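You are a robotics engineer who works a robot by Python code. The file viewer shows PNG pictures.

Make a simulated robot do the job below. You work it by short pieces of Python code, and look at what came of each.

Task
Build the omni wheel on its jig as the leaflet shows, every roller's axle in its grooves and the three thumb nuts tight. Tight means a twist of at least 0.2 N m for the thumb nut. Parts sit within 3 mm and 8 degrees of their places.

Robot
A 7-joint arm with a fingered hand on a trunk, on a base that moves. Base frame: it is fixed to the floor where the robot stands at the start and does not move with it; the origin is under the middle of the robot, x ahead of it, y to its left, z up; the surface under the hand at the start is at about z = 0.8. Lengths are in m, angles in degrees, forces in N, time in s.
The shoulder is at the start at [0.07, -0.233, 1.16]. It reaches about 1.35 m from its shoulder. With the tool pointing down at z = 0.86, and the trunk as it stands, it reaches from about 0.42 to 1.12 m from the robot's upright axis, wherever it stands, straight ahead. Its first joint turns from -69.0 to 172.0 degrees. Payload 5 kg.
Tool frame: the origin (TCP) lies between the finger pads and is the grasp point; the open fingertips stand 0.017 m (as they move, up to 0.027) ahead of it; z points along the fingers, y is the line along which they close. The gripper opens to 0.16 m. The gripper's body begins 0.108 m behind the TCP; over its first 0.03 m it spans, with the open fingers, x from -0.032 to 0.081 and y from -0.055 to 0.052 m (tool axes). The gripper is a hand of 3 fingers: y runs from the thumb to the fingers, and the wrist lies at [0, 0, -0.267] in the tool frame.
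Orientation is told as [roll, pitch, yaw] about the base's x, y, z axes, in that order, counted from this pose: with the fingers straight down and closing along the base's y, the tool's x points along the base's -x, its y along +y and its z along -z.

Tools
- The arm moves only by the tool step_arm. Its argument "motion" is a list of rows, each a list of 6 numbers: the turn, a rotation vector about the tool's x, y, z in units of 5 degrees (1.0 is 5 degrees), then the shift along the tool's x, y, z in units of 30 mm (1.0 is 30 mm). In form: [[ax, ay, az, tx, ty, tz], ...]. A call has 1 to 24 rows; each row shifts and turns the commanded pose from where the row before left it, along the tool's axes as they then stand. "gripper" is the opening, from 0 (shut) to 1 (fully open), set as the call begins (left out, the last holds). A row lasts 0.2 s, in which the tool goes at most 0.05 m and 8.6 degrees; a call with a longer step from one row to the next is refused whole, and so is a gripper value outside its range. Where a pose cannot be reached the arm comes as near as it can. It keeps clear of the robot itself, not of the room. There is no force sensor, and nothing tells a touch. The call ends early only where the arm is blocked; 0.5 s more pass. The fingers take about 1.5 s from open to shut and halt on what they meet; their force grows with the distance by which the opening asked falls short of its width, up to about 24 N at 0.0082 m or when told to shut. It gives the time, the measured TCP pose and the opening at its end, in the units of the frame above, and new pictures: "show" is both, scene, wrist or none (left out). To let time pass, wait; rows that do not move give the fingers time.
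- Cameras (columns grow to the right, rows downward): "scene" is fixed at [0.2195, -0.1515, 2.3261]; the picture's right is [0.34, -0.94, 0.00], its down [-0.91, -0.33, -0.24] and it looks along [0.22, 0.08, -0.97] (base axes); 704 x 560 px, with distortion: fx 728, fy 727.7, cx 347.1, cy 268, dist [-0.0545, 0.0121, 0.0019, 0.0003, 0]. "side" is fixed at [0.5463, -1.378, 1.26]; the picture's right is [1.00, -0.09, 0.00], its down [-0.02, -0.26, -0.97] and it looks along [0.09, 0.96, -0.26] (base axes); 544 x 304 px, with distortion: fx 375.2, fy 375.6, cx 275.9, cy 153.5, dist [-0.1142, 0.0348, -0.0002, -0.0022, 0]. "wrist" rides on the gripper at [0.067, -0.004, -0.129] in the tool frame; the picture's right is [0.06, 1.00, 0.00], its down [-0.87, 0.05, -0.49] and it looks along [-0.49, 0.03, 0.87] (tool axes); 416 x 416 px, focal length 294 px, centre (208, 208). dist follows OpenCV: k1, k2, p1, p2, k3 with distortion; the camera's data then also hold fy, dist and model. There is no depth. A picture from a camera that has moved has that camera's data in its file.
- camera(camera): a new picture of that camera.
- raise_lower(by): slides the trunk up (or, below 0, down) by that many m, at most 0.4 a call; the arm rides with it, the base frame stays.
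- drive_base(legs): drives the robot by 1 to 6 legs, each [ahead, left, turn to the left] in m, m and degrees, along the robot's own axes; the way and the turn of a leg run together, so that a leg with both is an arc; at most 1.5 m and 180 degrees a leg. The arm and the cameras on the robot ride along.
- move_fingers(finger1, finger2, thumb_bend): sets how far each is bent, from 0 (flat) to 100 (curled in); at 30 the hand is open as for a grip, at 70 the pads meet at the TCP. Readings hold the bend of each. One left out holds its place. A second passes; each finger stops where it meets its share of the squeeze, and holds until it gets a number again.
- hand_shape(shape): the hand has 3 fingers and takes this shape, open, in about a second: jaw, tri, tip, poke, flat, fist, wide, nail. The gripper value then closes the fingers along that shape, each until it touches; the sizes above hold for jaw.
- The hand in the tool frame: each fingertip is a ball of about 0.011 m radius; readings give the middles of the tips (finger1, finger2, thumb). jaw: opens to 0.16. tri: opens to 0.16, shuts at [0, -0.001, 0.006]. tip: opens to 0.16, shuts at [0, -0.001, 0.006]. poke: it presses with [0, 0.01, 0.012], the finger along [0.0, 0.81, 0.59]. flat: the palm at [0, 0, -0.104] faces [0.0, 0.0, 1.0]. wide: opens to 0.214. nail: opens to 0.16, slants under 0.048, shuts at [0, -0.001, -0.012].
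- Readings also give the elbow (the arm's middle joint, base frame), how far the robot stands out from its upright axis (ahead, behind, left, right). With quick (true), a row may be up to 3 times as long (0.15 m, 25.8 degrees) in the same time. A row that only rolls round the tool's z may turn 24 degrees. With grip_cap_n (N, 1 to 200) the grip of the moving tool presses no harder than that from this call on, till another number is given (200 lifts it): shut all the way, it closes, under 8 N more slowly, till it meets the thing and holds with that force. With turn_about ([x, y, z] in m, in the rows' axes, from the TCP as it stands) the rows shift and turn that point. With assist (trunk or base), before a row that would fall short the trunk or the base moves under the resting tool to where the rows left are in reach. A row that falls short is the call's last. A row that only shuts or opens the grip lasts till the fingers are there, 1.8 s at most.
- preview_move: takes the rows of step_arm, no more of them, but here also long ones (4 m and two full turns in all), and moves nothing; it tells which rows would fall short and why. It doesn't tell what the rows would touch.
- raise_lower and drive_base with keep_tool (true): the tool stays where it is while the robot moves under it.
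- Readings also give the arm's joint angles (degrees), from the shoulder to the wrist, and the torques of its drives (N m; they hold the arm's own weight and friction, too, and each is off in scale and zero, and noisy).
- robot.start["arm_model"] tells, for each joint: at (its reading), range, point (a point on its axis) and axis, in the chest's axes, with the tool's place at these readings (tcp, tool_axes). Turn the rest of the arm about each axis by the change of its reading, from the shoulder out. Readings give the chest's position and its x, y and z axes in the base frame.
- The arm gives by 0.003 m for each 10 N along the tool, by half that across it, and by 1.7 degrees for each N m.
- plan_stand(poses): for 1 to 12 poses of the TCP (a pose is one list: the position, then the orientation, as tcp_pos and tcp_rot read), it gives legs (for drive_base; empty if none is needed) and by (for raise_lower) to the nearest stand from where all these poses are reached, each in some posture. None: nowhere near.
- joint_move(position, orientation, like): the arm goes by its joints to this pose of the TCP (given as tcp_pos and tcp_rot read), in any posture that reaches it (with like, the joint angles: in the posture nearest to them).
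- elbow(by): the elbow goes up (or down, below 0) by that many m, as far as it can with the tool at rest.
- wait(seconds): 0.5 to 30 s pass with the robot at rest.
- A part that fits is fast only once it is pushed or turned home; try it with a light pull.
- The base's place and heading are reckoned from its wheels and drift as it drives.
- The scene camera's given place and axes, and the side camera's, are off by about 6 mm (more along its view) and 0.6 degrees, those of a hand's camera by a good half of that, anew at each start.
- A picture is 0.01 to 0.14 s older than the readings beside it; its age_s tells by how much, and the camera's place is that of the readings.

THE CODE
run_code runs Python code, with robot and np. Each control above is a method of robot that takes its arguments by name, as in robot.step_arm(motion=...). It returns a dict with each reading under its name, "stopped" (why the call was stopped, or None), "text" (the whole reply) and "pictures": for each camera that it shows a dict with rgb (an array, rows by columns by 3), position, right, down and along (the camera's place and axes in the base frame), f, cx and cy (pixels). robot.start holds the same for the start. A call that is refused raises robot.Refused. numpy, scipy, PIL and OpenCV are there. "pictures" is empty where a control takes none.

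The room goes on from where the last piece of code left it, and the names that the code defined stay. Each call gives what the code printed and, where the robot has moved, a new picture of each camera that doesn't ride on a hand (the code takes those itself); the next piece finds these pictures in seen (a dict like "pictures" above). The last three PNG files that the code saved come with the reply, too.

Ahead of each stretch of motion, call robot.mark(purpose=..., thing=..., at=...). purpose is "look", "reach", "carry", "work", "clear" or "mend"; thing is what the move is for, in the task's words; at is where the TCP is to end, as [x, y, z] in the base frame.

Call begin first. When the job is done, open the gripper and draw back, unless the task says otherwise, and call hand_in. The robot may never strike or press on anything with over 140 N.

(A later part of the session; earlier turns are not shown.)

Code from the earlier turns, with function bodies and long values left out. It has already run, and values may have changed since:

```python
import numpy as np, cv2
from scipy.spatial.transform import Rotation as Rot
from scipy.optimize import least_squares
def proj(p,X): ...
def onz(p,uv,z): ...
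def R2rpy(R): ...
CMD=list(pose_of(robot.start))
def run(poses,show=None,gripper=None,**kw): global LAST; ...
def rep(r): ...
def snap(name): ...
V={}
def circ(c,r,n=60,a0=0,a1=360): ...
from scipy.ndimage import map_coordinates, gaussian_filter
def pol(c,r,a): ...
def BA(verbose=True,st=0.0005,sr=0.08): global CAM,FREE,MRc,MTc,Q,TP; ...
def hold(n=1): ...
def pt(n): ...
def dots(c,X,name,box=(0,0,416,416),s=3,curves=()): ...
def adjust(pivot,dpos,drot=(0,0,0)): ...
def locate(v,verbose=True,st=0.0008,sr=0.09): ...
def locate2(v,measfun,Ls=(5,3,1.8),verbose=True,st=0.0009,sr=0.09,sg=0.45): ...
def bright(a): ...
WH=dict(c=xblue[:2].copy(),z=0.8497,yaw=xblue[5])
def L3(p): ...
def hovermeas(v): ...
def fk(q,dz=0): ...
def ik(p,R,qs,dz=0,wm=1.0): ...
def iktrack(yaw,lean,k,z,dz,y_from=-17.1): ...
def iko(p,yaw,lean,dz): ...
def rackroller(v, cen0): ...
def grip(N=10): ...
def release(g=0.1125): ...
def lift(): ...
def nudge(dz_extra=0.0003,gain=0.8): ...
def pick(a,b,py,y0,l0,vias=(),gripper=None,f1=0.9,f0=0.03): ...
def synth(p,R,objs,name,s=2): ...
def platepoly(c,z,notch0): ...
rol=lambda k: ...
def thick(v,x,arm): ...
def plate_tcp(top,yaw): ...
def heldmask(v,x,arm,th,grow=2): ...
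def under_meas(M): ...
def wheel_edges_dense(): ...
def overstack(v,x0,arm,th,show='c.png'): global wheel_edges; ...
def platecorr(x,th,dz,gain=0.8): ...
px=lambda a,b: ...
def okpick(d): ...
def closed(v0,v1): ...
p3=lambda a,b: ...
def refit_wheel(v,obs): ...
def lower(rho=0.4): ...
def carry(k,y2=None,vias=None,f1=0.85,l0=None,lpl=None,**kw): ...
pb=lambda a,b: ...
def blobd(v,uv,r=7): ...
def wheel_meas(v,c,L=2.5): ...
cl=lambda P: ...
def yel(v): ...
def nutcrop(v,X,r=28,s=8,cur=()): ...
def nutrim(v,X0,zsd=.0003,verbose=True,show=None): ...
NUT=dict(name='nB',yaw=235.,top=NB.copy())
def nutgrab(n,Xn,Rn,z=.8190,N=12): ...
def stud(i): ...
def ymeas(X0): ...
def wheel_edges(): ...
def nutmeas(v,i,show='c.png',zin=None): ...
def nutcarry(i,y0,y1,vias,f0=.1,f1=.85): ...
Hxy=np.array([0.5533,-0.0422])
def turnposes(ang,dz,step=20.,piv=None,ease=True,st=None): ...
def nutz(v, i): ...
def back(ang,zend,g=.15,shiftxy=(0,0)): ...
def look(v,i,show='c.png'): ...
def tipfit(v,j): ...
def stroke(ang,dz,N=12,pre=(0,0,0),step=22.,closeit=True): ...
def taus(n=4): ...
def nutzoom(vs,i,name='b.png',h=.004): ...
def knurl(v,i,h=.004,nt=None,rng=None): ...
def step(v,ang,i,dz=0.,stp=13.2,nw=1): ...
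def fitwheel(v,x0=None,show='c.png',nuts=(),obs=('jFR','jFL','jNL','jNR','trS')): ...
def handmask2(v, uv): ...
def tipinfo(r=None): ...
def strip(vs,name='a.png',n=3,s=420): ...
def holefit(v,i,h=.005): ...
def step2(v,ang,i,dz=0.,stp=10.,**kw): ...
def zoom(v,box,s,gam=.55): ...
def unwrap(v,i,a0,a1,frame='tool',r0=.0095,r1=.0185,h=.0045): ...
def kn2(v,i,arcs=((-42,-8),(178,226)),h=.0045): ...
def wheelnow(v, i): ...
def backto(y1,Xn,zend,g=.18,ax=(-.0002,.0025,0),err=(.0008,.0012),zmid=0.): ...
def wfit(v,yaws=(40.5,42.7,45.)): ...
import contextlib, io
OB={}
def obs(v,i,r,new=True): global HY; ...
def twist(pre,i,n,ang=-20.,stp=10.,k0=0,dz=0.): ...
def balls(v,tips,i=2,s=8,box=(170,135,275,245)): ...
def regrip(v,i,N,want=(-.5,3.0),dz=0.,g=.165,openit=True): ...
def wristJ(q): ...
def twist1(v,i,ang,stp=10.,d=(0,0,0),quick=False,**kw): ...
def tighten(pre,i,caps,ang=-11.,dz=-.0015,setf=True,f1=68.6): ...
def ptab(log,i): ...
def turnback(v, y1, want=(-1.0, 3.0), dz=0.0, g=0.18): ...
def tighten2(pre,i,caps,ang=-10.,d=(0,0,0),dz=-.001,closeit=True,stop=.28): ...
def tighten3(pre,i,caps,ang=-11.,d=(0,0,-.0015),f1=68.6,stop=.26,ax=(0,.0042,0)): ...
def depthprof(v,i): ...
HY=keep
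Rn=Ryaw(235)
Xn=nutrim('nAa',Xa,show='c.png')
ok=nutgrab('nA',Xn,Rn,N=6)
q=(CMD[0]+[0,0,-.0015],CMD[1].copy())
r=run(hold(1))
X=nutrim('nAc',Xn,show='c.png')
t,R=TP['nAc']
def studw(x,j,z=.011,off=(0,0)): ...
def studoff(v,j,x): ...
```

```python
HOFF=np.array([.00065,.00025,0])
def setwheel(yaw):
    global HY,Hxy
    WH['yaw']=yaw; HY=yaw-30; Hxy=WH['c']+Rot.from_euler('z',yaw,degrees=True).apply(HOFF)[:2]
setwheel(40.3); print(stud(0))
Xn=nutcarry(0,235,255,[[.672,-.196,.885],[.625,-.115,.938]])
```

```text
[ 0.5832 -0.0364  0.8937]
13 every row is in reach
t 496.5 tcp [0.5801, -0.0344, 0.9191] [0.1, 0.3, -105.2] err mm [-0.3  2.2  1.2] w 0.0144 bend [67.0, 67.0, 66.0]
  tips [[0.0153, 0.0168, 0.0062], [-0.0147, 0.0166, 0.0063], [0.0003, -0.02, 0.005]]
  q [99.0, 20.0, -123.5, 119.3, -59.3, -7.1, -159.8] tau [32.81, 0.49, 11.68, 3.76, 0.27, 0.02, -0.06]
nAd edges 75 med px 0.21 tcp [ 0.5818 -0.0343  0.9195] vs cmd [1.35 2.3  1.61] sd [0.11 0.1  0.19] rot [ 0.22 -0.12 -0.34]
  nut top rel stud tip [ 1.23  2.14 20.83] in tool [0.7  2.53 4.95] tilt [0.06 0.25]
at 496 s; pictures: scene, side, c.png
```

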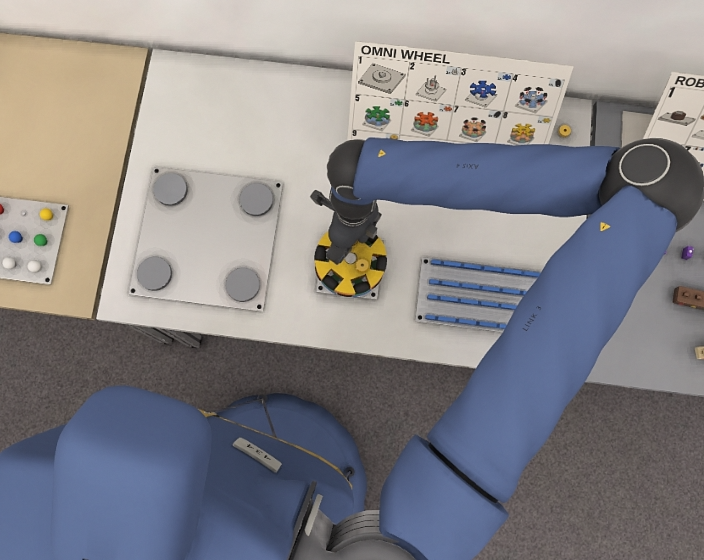

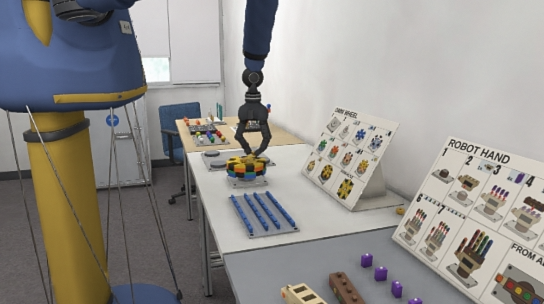

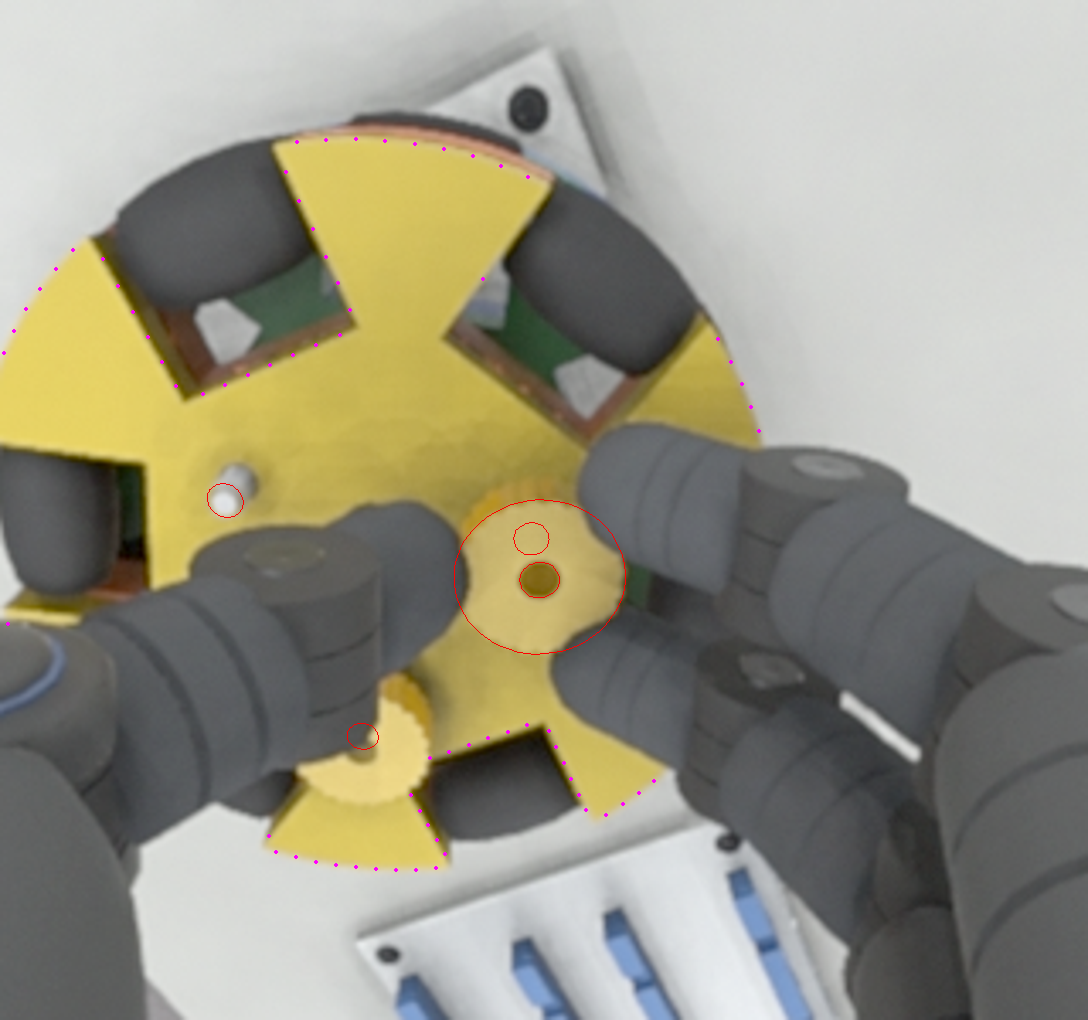

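```python
e=Xn-stud(0); r=run([adjust(Xn,[-.85*e[0],-.85*e[1],-.0034],(0,-.2,0))]); rep(r); Xn=nutmeas('nAe',0)
```

```text
t 497.0 tcp [0.5822, -0.0369, 0.9154] [0.2, -0.1, -105.4] err mm [2.8 1.5 0.9] w 0.0144 bend [67.0, 67.0, 66.0]
  tips [[0.0153, 0.0168, 0.0062], [-0.0147, 0.0166, 0.0063], [0.0003, -0.02, 0.005]]
  q [98.8, 19.8, -123.7, 119.1, -59.4, -7.4, -159.8] tau [32.67, -0.78, 11.47, 4.19, 0.07, 0.0, 0.1]
nAe edges 74 med px 0.25 tcp [ 0.582  -0.0365  0.9162] vs cmd [2.6  1.87 1.71] sd [0.11 0.11 0.2 ] rot [-0.08  0.03 -0.34]
  nut top rel stud tip [ 1.47 -0.15 17.52] in tool [0.7  2.57 4.96] tilt [ 0.19 -0.03]
at 497 s; pictures: scene, side, c.png
```

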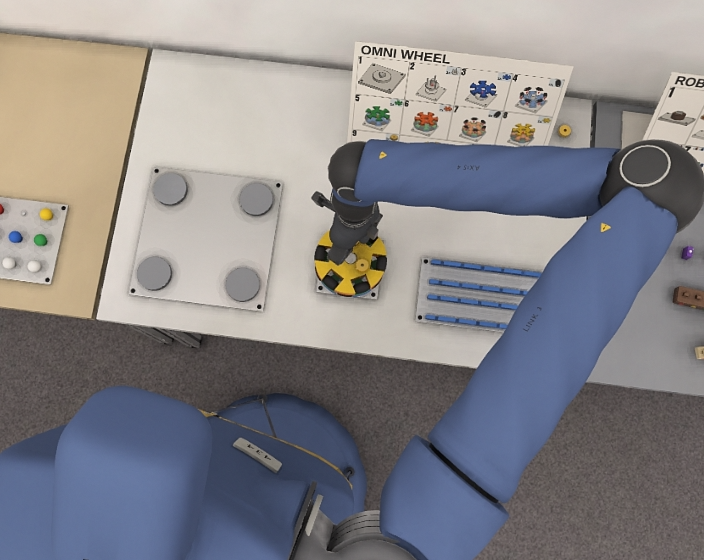

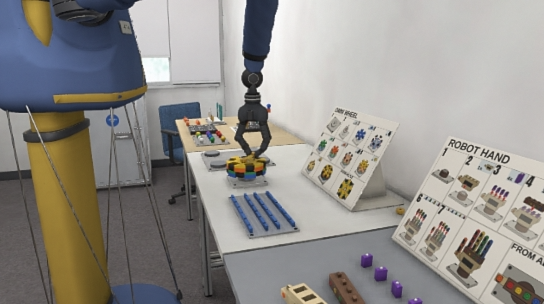

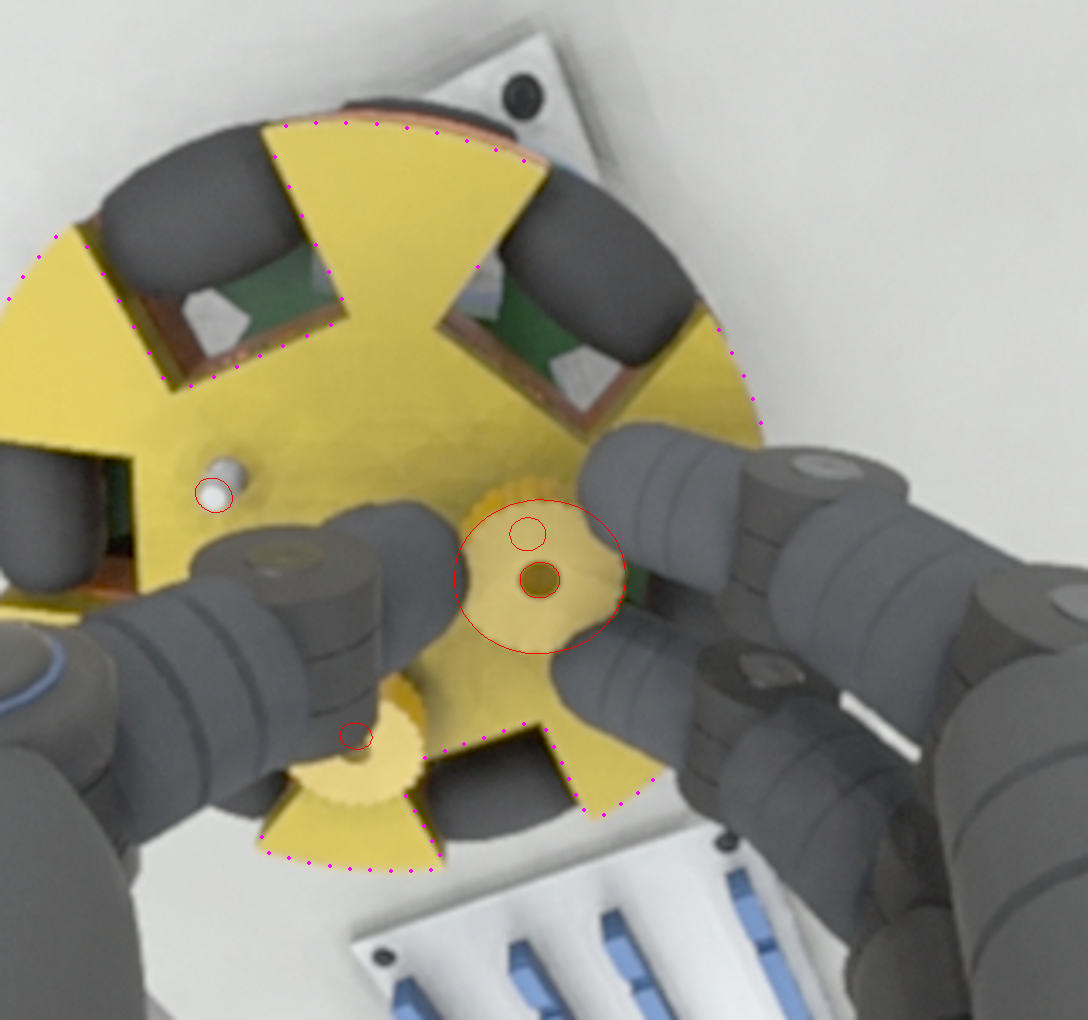

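```python
e=Xn-stud(0); r=run([adjust(Xn,[-.75*e[0],-.75*e[1],-.0012])]); rep(r); Xn=nutmeas('nAf',0,show='a.png')
e=Xn-stud(0)
if np.hypot(*e[:2])<.0007:
    r=run([adjust(Xn,[-.5*e[0],-.5*e[1],dz]) for dz in (-.0015,-.0035)]); rep(r); Xn=nutmeas('nAg',0)
```

```text
t 497.7 tcp [0.5798, -0.0364, 0.9144] [0.2, -0.1, -105.4] err mm [1.5 1.9 1.1] w 0.0144 bend [67.0, 67.0, 66.0]
  tips [[0.0153, 0.0168, 0.0062], [-0.0147, 0.0166, 0.0063], [0.0003, -0.02, 0.005]]
  q [98.7, 19.8, -123.7, 119.3, -59.4, -7.6, -159.6] tau [32.54, 0.4, 11.74, 3.87, 0.17, -0.08, 0.08]
nAf edges 76 med px 0.19 tcp [ 0.5804 -0.0364  0.9156] vs cmd [2.1 1.9 2.3] sd [0.11 0.1  0.18] rot [-0.13  0.01 -0.35]
  nut top rel stud tip [-0.08 -0.   16.88] in tool [0.72 2.61 4.98] tilt [ 0.22 -0.08]
t 498.4 tcp [0.58, -0.0356, 0.9123] [0.2, -0.1, -105.4] err mm [1.7 2.7 2.5] w 0.0133 bend [67.0, 68.0, 66.0]
  tips [[0.0145, 0.0158, 0.0061], [-0.0156, 0.015, 0.0056], [0.0002, -0.0182, 0.0036]]
  q [98.5, 19.7, -123.8, 119.1, -59.3, -7.7, -159.7] tau [32.14, 0.47, 12.35, 3.99, 0.17, 0.01, -0.09]
nAg edges 73 med px 0.18 tcp [ 0.5801 -0.0363  0.9124] vs cmd [1.84 1.94 2.66] sd [0.1  0.1  0.18] rot [-0.1   0.02 -0.34]
  nut top rel stud tip [-0.27  0.73 13.73] in tool [1.39 2.47 4.99] tilt [ 0.2  -0.05]
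at 499 s; pictures: scene, side, a.png, c.png
```

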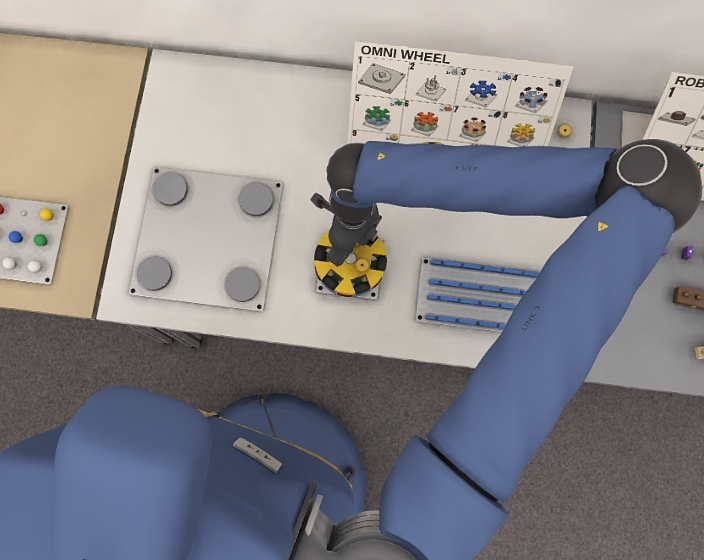

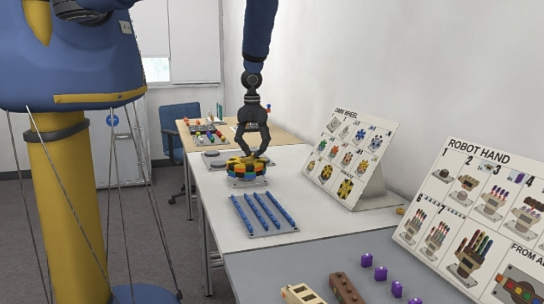

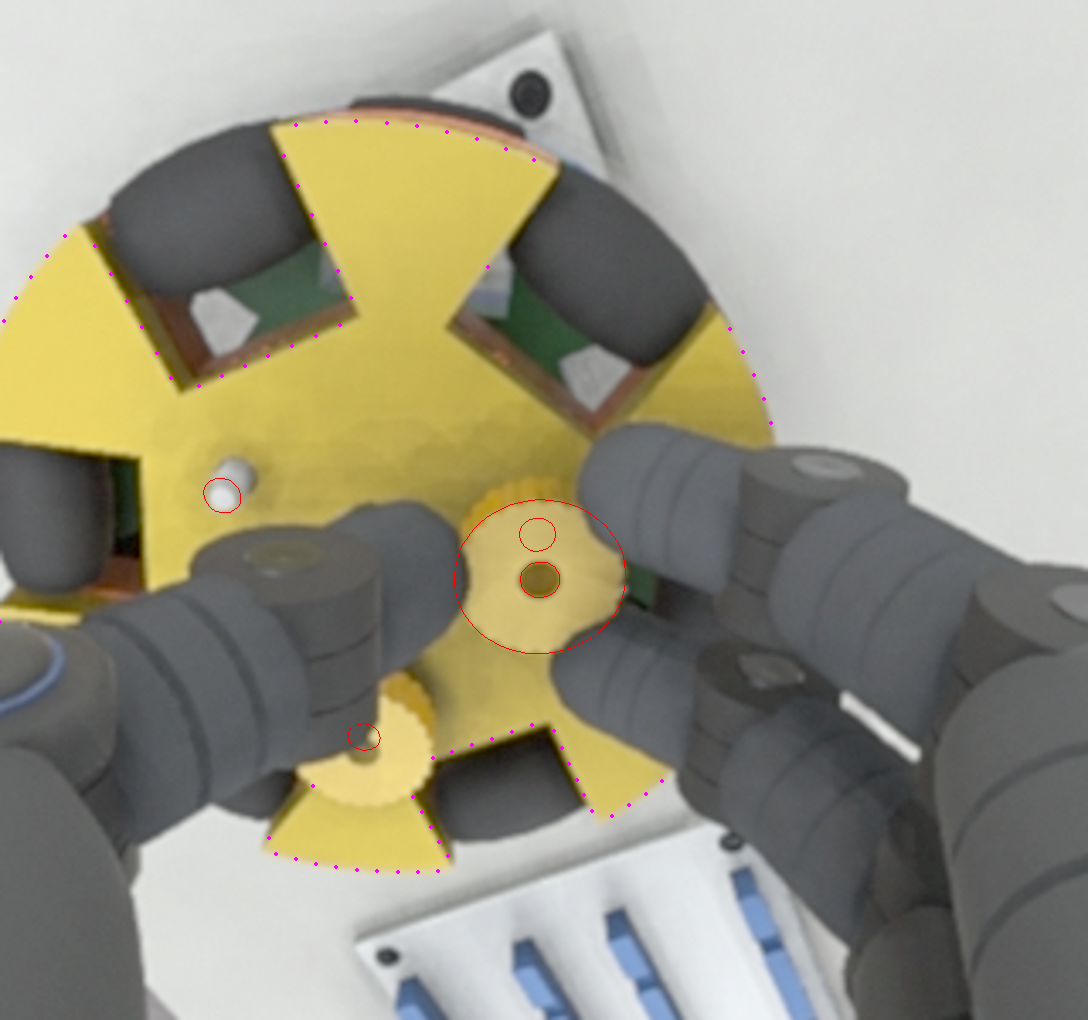

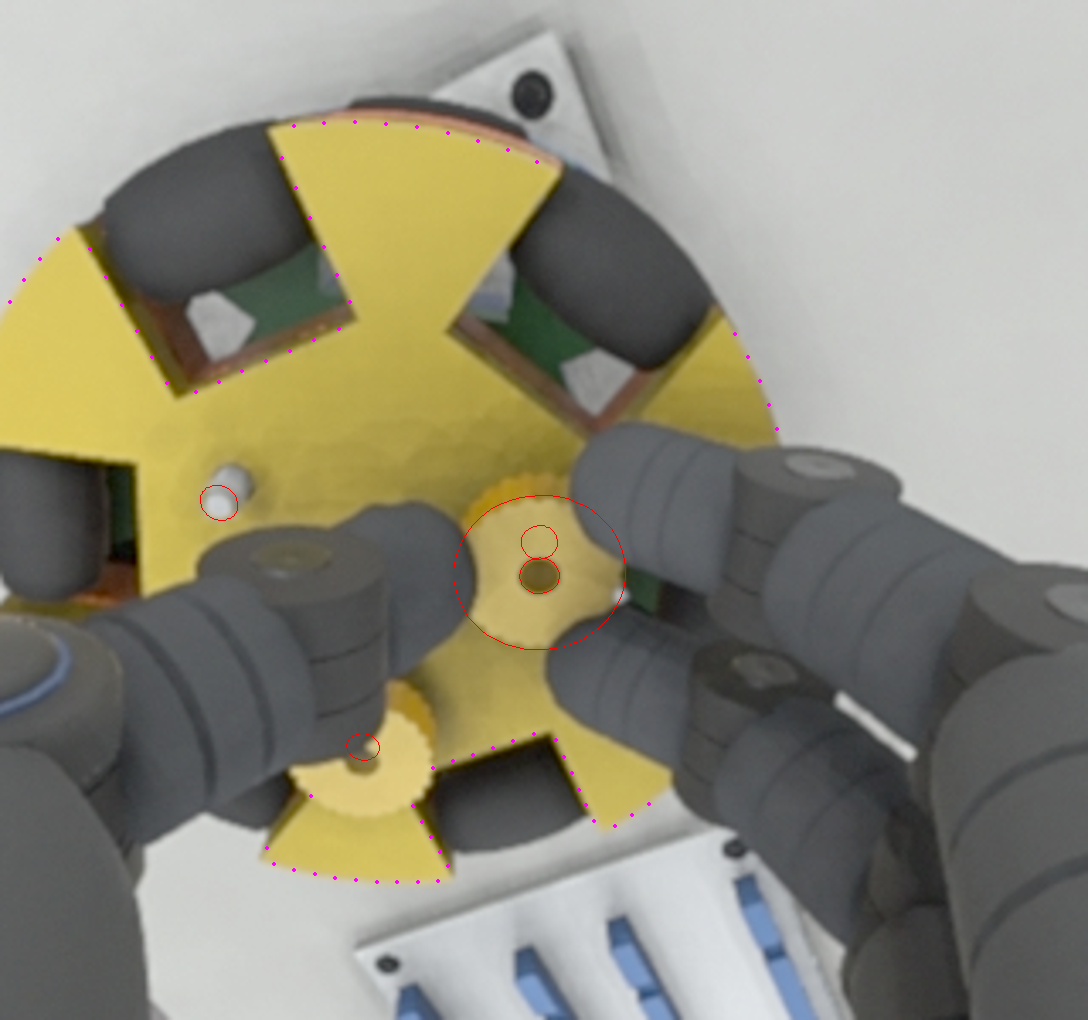

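```python
r=run([(CMD[0]+[0,0,dz],CMD[1].copy()) for dz in (-.0025,-.0048,-.0062)]); rep(r); NUTS_ON=[2,0]; e=look('nAh',0); obs('nAh',0,r,False); setwheel(WH['yaw'])
```

```text
t 503.0 tcp [0.5796, -0.0364, 0.9054] [0.2, -0.1, -105.4] err mm [1.3 1.9 1.8] w 0.0136 bend [67.0, 68.0, 66.0]
  tips [[0.0145, 0.0158, 0.0061], [-0.0154, 0.0144, 0.006], [0.0002, -0.0182, 0.0036]]
  q [98.1, 19.7, -124.0, 118.8, -59.1, -8.1, -160.0] tau [30.8, 0.3, 10.77, 4.23, 0.05, 0.24, 0.05]
nAh edges 72 med px 0.22 tcp [ 0.58   -0.0365  0.9072] vs cmd [1.72 1.81 3.63] sd [0.11 0.09 0.2 ] rot [-0.13 -0.04 -0.38]
  nut top over the tip by the hole [8.31] side res px 0.08
  nut top in tool [0.92 2.99 5.2 ]
nAh t 503.0 yaw 255 tau [0.05, 0.24, 0.05] phase 13.3 (-1.4) dz 1.8 wheel [-0.3 -0.1 40.3] 
    bend [67.0, 68.0, 66.0] y [ 15.8  14.4 -18.2] z [6.1 6.  3.6] nut [-1.   3.3  9.5] off stud [-1.2  0.7]
at 503 s; pictures: scene, side, c.png
```

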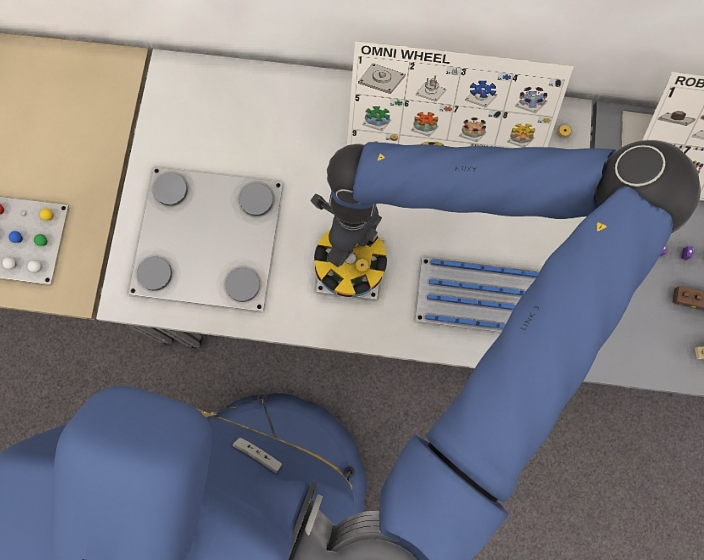

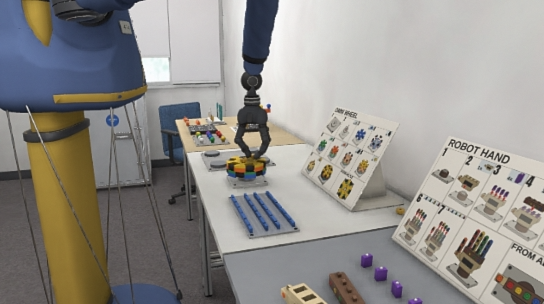

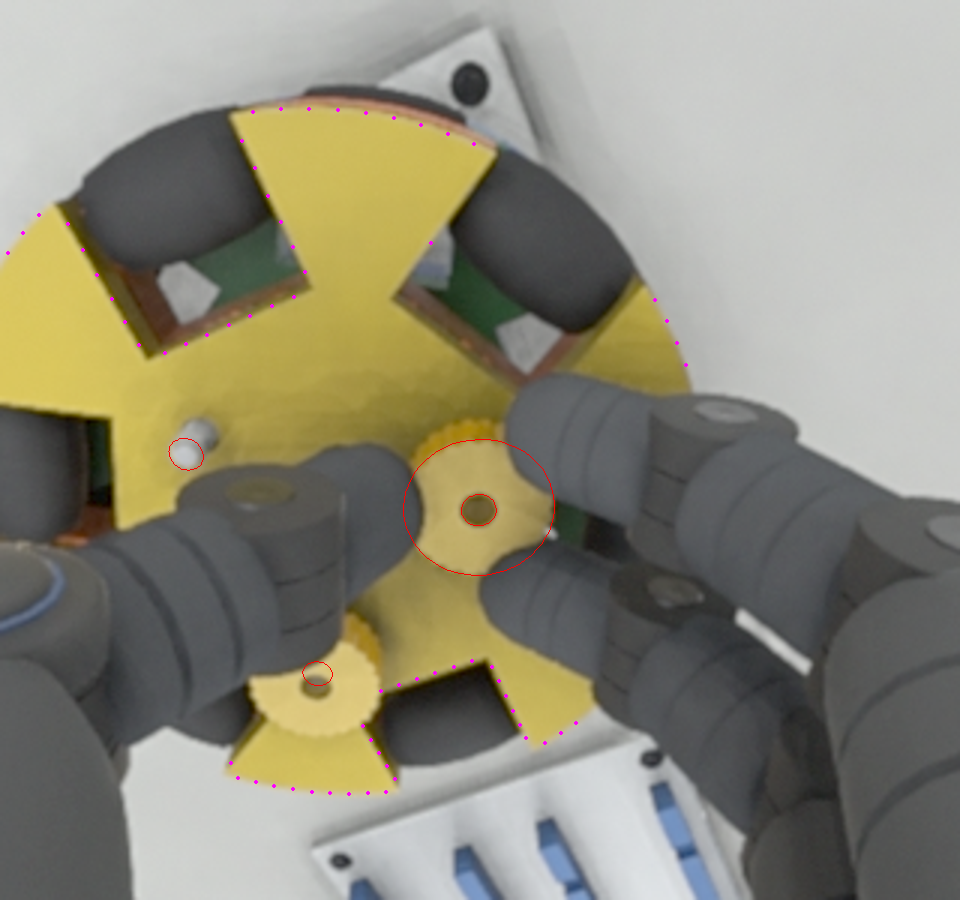

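```python
NUT['ax']=np.array([.0007,.0028,0]); NUT['h']=.008
def look2(v,i,r,show='c.png'):
    snap(v)
    with contextlib.redirect_stdout(io.StringIO()):
        x=wfit(v); setwheel(x[5]); locate(v,False); c,X=locate2(v,ymeas(stud(i)+[0,0,.006])); 
    u,rr,s=holefit(v,i,NUT['h']); S=stud(i); q=least_squares(lambda h:proj(c,S+[0,0,h[0]*1e-3])[0]-u,[6.]); NUT['h']=h=q.x[0]*1e-3
    t,R=TP[v]; e=R.T@(S+[0,0,h]-t)*1000; T=np.array(tipinfo(r)); k=kn2(v,i,h=h,arcs=((-38,-8),(182,222))); y=R2rpy(R)[2]; OB[v]=dict(x=x,e=e,tips=T,tau=r['joint torques'],Xn=S+[0,0,h],ph=(k[0]-y+x[5])%15)
    print(v,r['time_s'],'yaw',round(NUT['yaw'],1),'j7',r['joint angles'][6],'tau',r['joint torques'][4:],'h',round(h*1000,2),'(%.1f)'%np.linalg.norm(q.fun),'wheel',x[3:].round(1),'err',((t-CMD[0])*1000).round(1),'cmd z',CMD[0][2].round(4),'\n     y',T[:,1],'z',T[:,2],'nut',e.round(1),'tool phase',k[0],k[2],'wheel phase',round((k[0]-y+x[5])%15,1),round((k[2]-y+x[5])%15,1))
    if show: dots(dict(c,rgb=bright(c['rgb'])),X,show,(40,0,400,340),2.6,curves=[circ(S+[0,0,h],.013)])
    return e
r=stroke(-320,-.0012,N=6,closeit=False); e=look2('nAi',0,r)
```

```text
t 506.8 tcp [0.5809, -0.0374, 0.9041] [0.5, -0.3, -65.1] err mm [1.9 2.7 1.7] w 0.0119 bend [67.0, 68.0, 66.0]
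  tips [[0.0145, 0.0171, 0.007], [-0.0146, 0.0146, 0.0054], [0.0002, -0.0182, 0.0036]]
  q [88.1, 24.9, -110.3, 118.3, -72.3, -12.3, 157.2] tau [29.4, 0.29, 11.84, 4.47, -0.12, 0.14, -0.03]
nAi 506.8 yaw -65 j7 157.2 tau [-0.12, 0.14, -0.03] h 7.41 (0.0) wheel [ 0.1 -0.  40.4] err [1.6 1.8 2.9] cmd z 0.9024 
     y [ 17.1  14.6 -18.2] z [7.  5.4 3.6] nut [0.7 3.1 4.2] tool phase 13.8 13.2 wheel phase 14.3 13.7
at 507 s; pictures: scene, side, c.png
```

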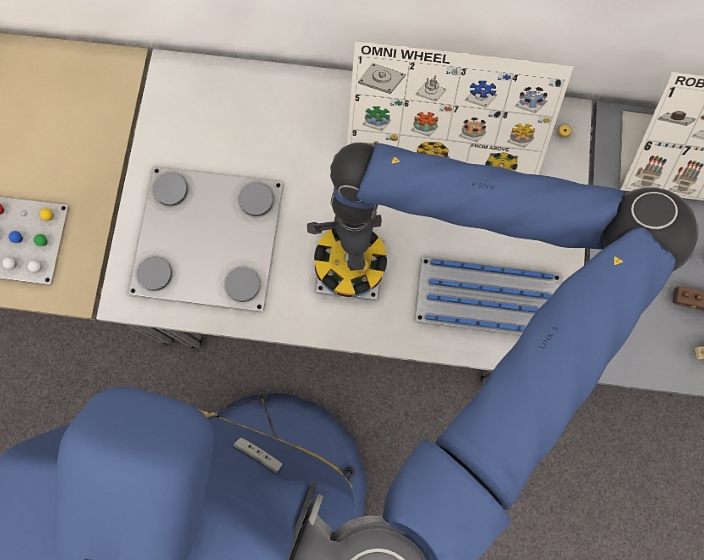

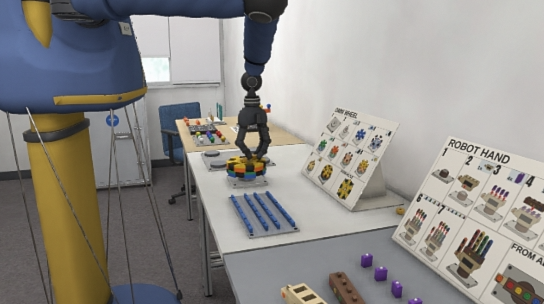

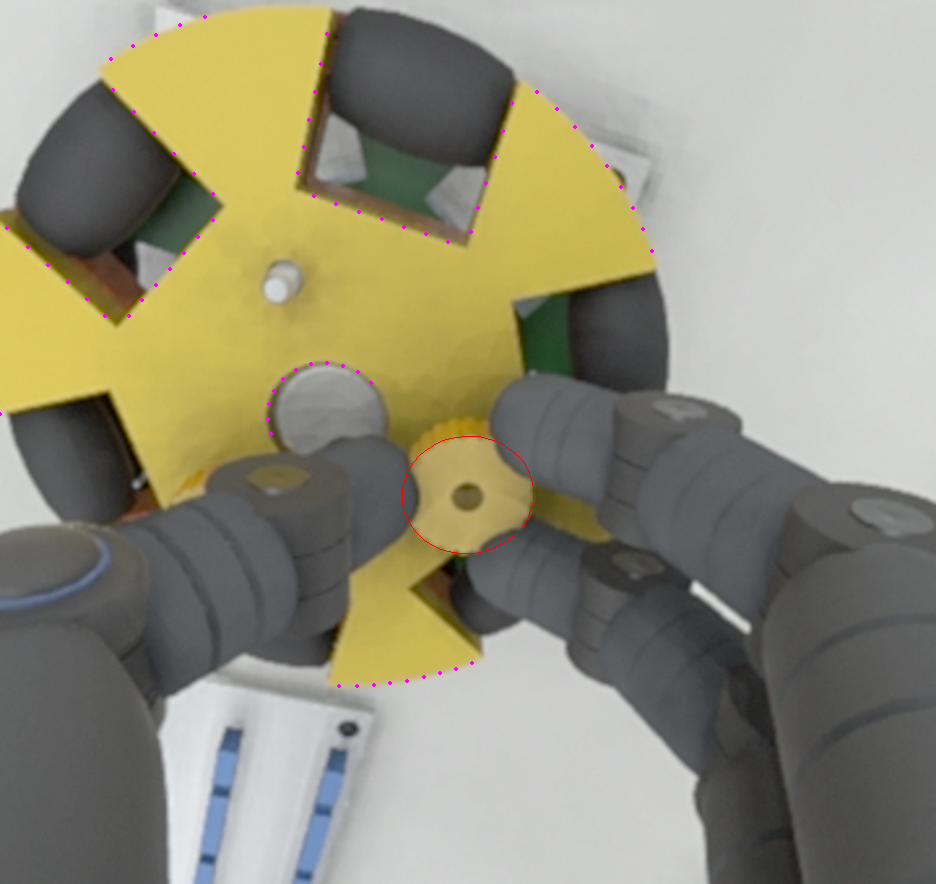

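```python
def turnback2(v,y1,zend,want=(.2,2.8),g=.16,zmid=.002,gain=1.):
    e=OB[v]['e']*1e-3; ax=np.array([want[0],want[1],0])*1e-3; d=gain*CMD[1]@np.r_[e[:2]-ax[:2],0]; d[2]=zend-CMD[0][2]
    pw=turnposes(y1-NUT['yaw'],0,22.,piv=ax); n=len(pw)
    pw=[(p+d*min(1,(j+1)/2)+[0,0,zmid*min(1,(j+1)/1.5,(n-1-j)/2)],R) for j,(p,R) in enumerate(pw)]
    robot.mark(purpose='work',thing='thumb nut',at=L3(pw[-1][0])); r=run(hold(1)+pw,gripper=g,quick=True); NUT['yaw']=y1; NUT['ax']=ax; return r
def stroke2(v,ang,dz,N=4,want=(.2,2.8),gain=.6):
    e=OB[v]['e']; d=gain*CMD[1]@np.r_[e[0]-want[0],e[1]-want[1],0]*1e-3
    if np.linalg.norm(d)<.0004: d=d*0
    st=(CMD[0]+d,CMD[1].copy()); pw=turnposes(ang,dz,22.,st=st); robot.mark(purpose='work',thing='thumb nut',at=L3(pw[-1][0]))
    r=run([st,st]+pw,gripper=0.,grip_cap_n=N,quick=True); NUT['yaw']+=ang; return r
r=turnback2('nAi',258.,.9030); e=look2('nAj',0,r,'a.png')
if abs(e[0]-.2)<2 and abs(e[1]-2.8)<2.2 and np.hypot(*OB['nAj']['x'][3:5])<1:
    r=stroke2('nAj',-326,-.0008); e=look2('nAk',0,r)
```

```text
nAj 512.2 yaw 258.0 j7 -160.5 tau [0.07, 0.06, -0.01] h 7.41 (0.4) wheel [-0.2 -0.1 40.2] err [1.5 0.2 1.2] cmd z 0.903 
     y [ 23.4  24.1 -24.8] z [7.2 5.8 5.1] nut [1.7 2.6 3.1] tool phase 7.3 7.2 wheel phase 14.5 14.4
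nAk 517.2 yaw -68.0 j7 160.0 tau [-0.26, 0.05, 0.0] h 6.48 (0.1) wheel [ 0.   0.  40.9] err [1.3 1.3 1.5] cmd z 0.9022 
     y [ 17.1  17.4 -19.1] z [6.9 5.9 4.5] nut [0.  2.9 3.5] tool phase 12.8 13.4 wheel phase 2.0 2.6
at 517 s; pictures: scene, side, a.png, c.png
```

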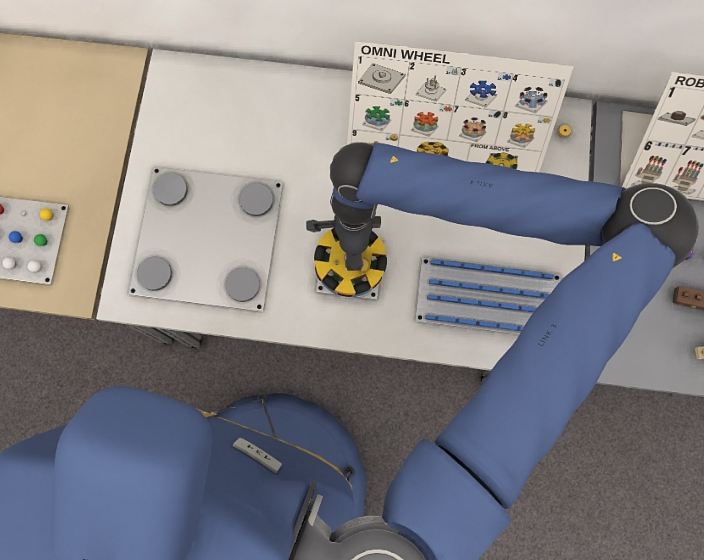

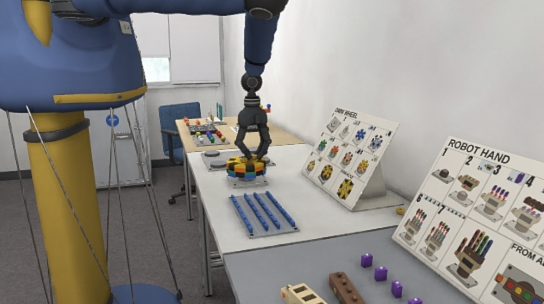

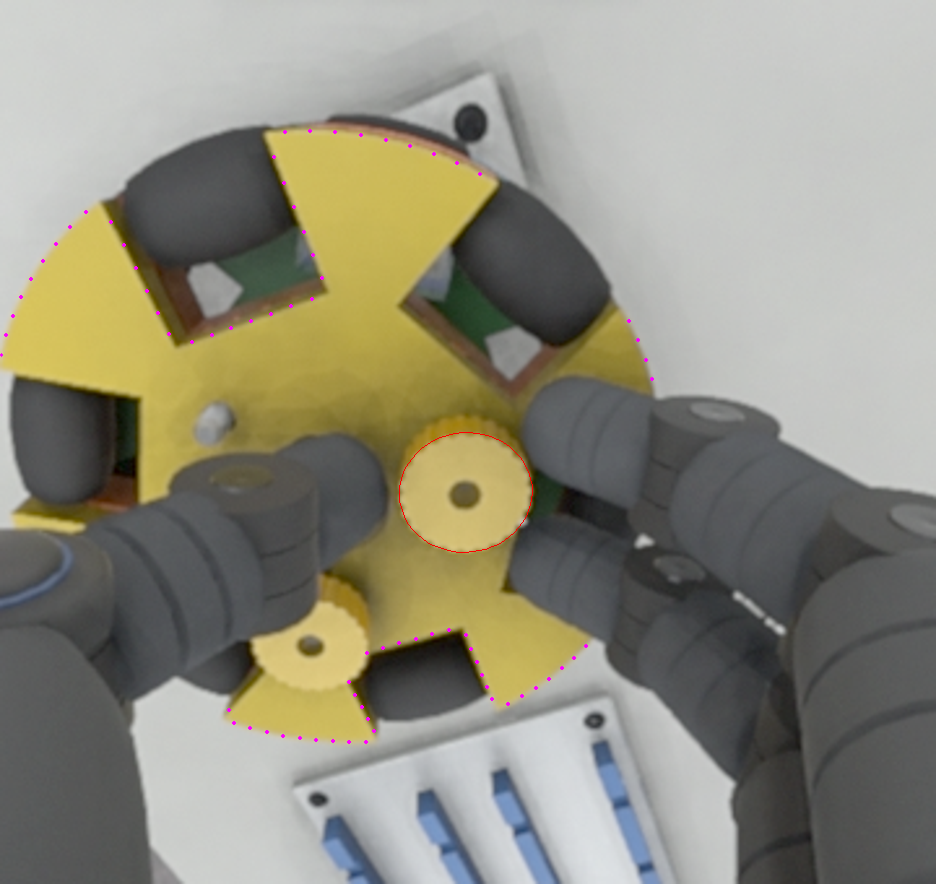

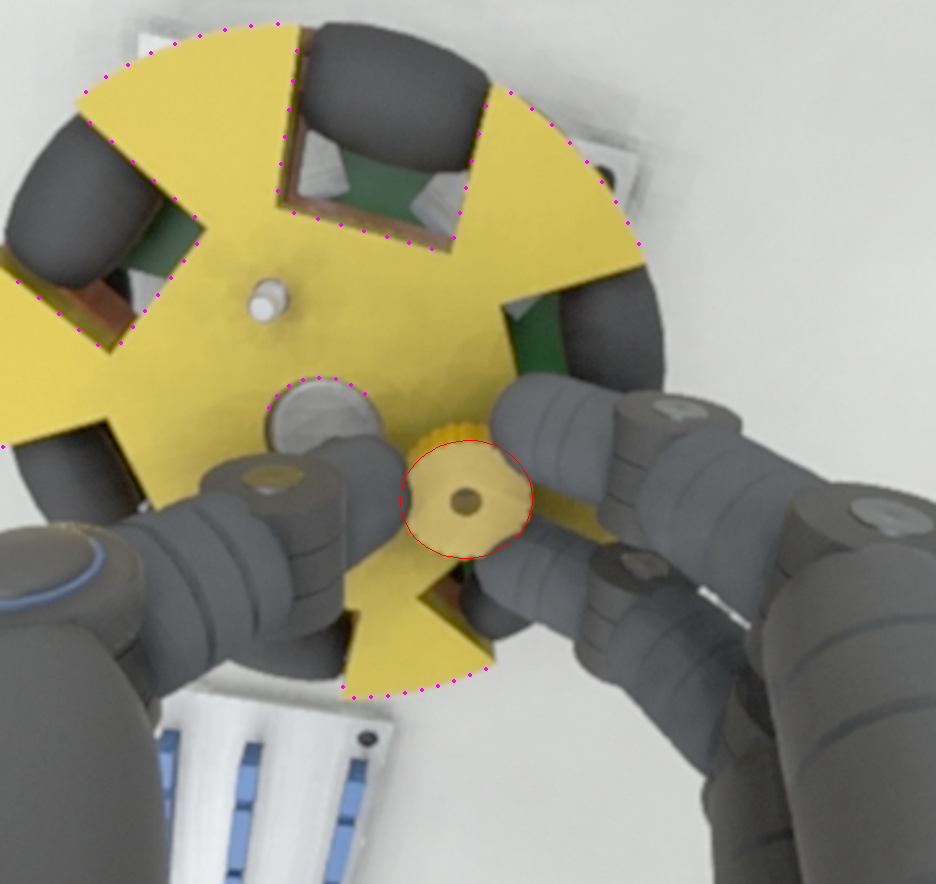

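```python
def cycle(va,vb,vprev,i,zend,dz=-.0006,y1=258.,ang=-326):
    r=turnback2(vprev,y1,zend); e=look2(va,i,r,None)
    if not(abs(e[0]-.2)<2.2 and abs(e[1]-2.8)<2.4 and np.hypot(*OB[va]['x'][3:5])<1): return False
    r=stroke2(va,ang,dz); e=look2(vb,i,r); return np.hypot(*OB[vb]['x'][3:5])<1 and OB[vb]['tips'][:2,1].min()>11
ok=cycle('nAl','nAm','nAk',0,.9028) and cycle('nAn','nAo','nAm',0,.9025,dz=-.0004); print(ok)
```

```text
nAl 522.6 yaw 258.0 j7 -160.1 tau [0.0, -0.11, 0.02] h 6.57 (0.2) wheel [-0.2 -0.1 40.8] err [0.7 0.8 1. ] cmd z 0.9028 
     y [ 24.3  22.7 -24. ] z [5.6 6.8 5.1] nut [0.8 3.3 3.5] tool phase 8.7 9.3 wheel phase 1.7 2.3
nAm 527.2 yaw -68.0 j7 159.8 tau [0.65, -0.52, -0.12] h 5.44 (0.0) wheel [ 0.1  0.  40.3] err [ 0.7 -0.7  0.6] cmd z 0.9022 
     y [ 16.9  13.6 -15.2] z [5.9 6.2 4.1] nut [1.3 3.6 3.7] tool phase 1.5 1.8 wheel phase 5.1 5.4
nAn 532.2 yaw 258.0 j7 -160.4 tau [0.07, 0.02, -0.03] h 5.63 (0.2) wheel [-0.2  0.  40.8] err [ 1.7 -0.9  0.3] cmd z 0.9025 
     y [ 23.   23.7 -23.4] z [6.3 5.8 3.4] nut [0.5 1.6 3.5] tool phase 12.1 12.6 wheel phase 5.2 5.7
nAo 536.9 yaw -68.0 j7 160.7 tau [0.12, 0.38, -0.04] h 4.8 (0.3) wheel [ 0.1 -0.  42.3] err [0.4 0.2 1.6] cmd z 0.9021 
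     y [ 17.4  18.3 -18.5] z [6.3 5.6 5.6] nut [-0.2  3.3  5.2] tool phase 8.9 8.2 wheel phase 14.5 13.8
True
at 537 s; pictures: scene, side, c.png
```

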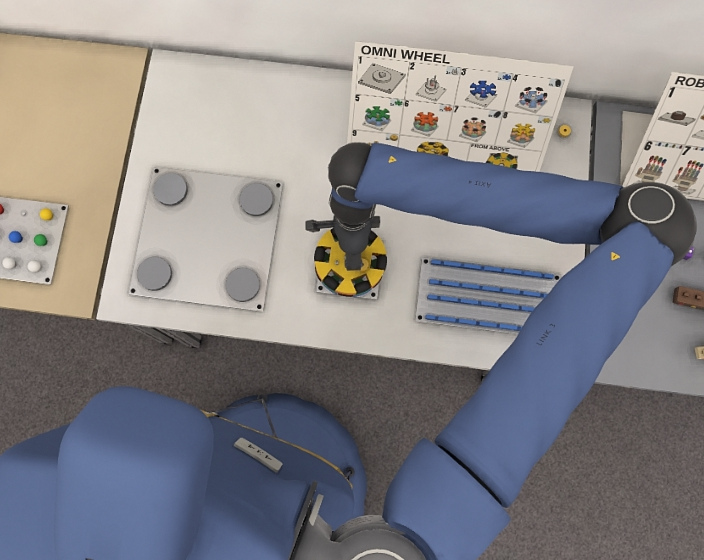

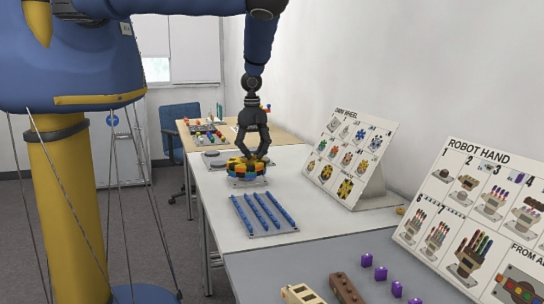

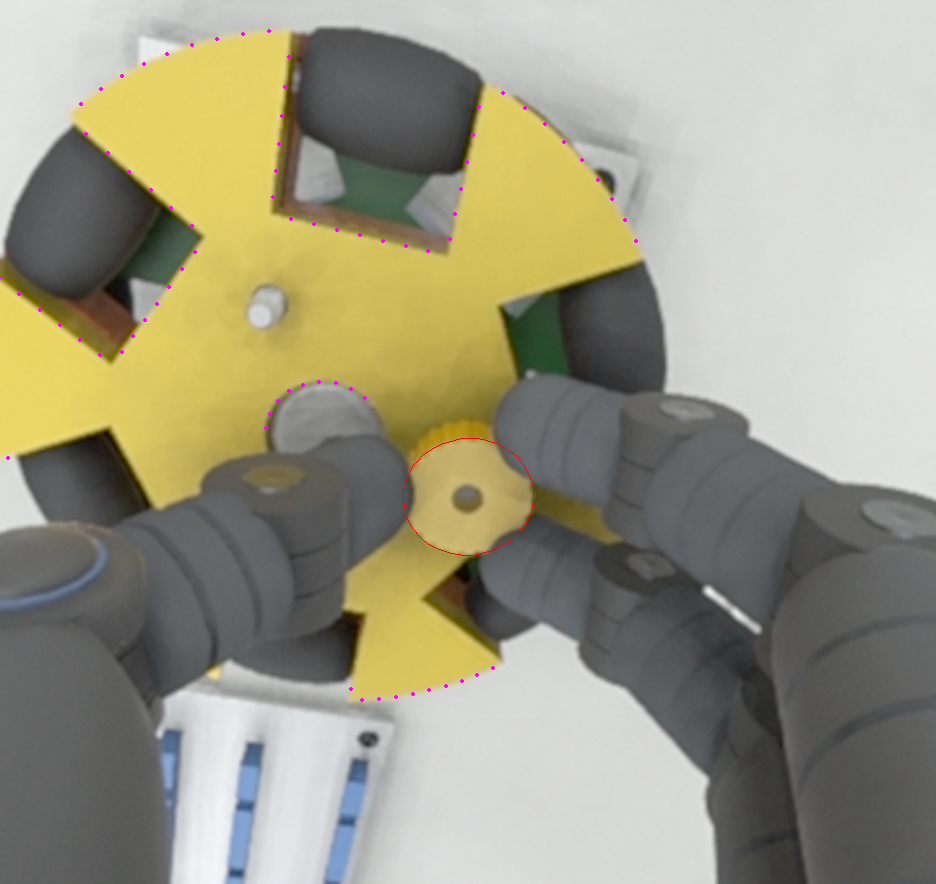

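```python
def toseat(pre,vprev,i,zend=.9022,seg=-67.5,y1=258.,yend=-70,N=4,first=True):
    if first:
        r=turnback2(vprev,y1,zend); e=look2(pre+'0',i,r,None)
        if not(abs(e[0]-.2)<2.2 and abs(e[1]-2.8)<2.4 and np.hypot(*OB[pre+'0']['x'][3:5])<1): return None
        d=.6*CMD[1]@np.r_[e[0]-.2,e[1]-2.8,0]*1e-3; st=(CMD[0]+d,CMD[1].copy())
    ph0=None; k=0
    while NUT['yaw']-20>yend:
        a=max(seg,yend-NUT['yaw']); k+=1; v=pre+str(k)
        if k==1 and first:
            a=-37.5; pw=[st,st]+turnposes(a,0,22.6,ease=False,st=st); r=run(pw,gripper=0.,grip_cap_n=N,quick=True)
        else: r=run(turnposes(a,-.0001,22.6,ease=False),quick=True)
        NUT['yaw']+=a; look2(v,i,r,None); o=OB[v]; ph=(o['ph']+NUT['yaw']-o['x'][5])%15
        if np.hypot(*o['x'][3:5])>1.2 or o['tips'][:2,1].min()<10: print('check'); return v
        if ph0 is not None and abs((ph-ph0+7.5)%15-7.5)>3.5: print('behind by',round((ph0-ph)%15,1)); return v
        ph0=ph
    return v
robot.mark(purpose='work',thing='thumb nut',at=L3(CMD[0]))
vl=toseat('nAp','nAo',0); strip([v for v in V if v.startswith('nAp')],n=4)
```

```text
nAp0 542.1 yaw 258.0 j7 -160.1 tau [0.1, 0.06, -0.01] h 4.69 (0.2) wheel [-0.3 -0.2 42.1] err [ 1.2 -0.9  1.3] cmd z 0.9022 
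     y [ 23.1  23.6 -24.8] z [6.2 6.  5.1] nut [1.  1.9 5.1] tool phase 4.4 4.7 wheel phase 13.8 14.1
nAp1 544.0 yaw 220.5 j7 -124.9 tau [0.62, 0.07, -0.06] h 4.56 (0.7) wheel [-0.4  0.1 41.1] err [ 0.6 -0.6  1.5] cmd z 0.9022 
     y [ 17.1  16.7 -19.3] z [5.7 6.1 4.4] nut [0.2 3.4 5.4] tool phase 13.1 12.3 wheel phase 13.9 13.1
nAp2 544.9 yaw 153.0 j7 -59.0 tau [0.19, -0.18, -0.1] h 4.53 (0.3) wheel [-0.1 -0.3 41. ] err [ 1.2 -0.9  1.6] cmd z 0.9021 
     y [ 17.1  16.7 -19.3] z [5.7 6.1 4.4] nut [0.1 3.1 5.5] tool phase 12.5 12.4 wheel phase 6.1 6.0
nAp3 546.0 yaw 85.5 j7 6.5 tau [0.26, 0.18, -0.07] h 4.47 (0.3) wheel [ 0.1  0.  41.7] err [ 1.2 -1.1  1.9] cmd z 0.902 
     y [ 17.1  16.7 -19.3] z [5.7 6.1 4.4] nut [-0.1  3.1  5.7] tool phase 12.2 12.5 wheel phase 13.8 14.1
nAp4 547.0 yaw 18.0 j7 73.0 tau [0.23, -0.51, -0.13] h 4.29 (0.1) wheel [ 0.1  0.2 42.2] err [ 0.6 -0.7  1.7] cmd z 0.9019 
     y [ 17.1  16.7 -19.3] z [5.7 6.1 4.4] nut [-0.1  2.9  5.7] tool phase 12.5 12.1 wheel phase 7.0 6.6
nAp5 551.4 yaw -49.5 j7 140.3 tau [0.31, -0.43, 0.17] h 4.5 (0.2) wheel [-0.   0.1 41.8] err [0.3 0.2 2.3] cmd z 0.9018 
     y [ 15.1  16.7 -18.1] z [5.3 6.1 5.5] nut [-0.8  2.7  5.9] tool phase 5.7 6.0 wheel phase 7.3 7.6
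behind by 6.9
at 551 s; pictures: scene, side, a.png
```

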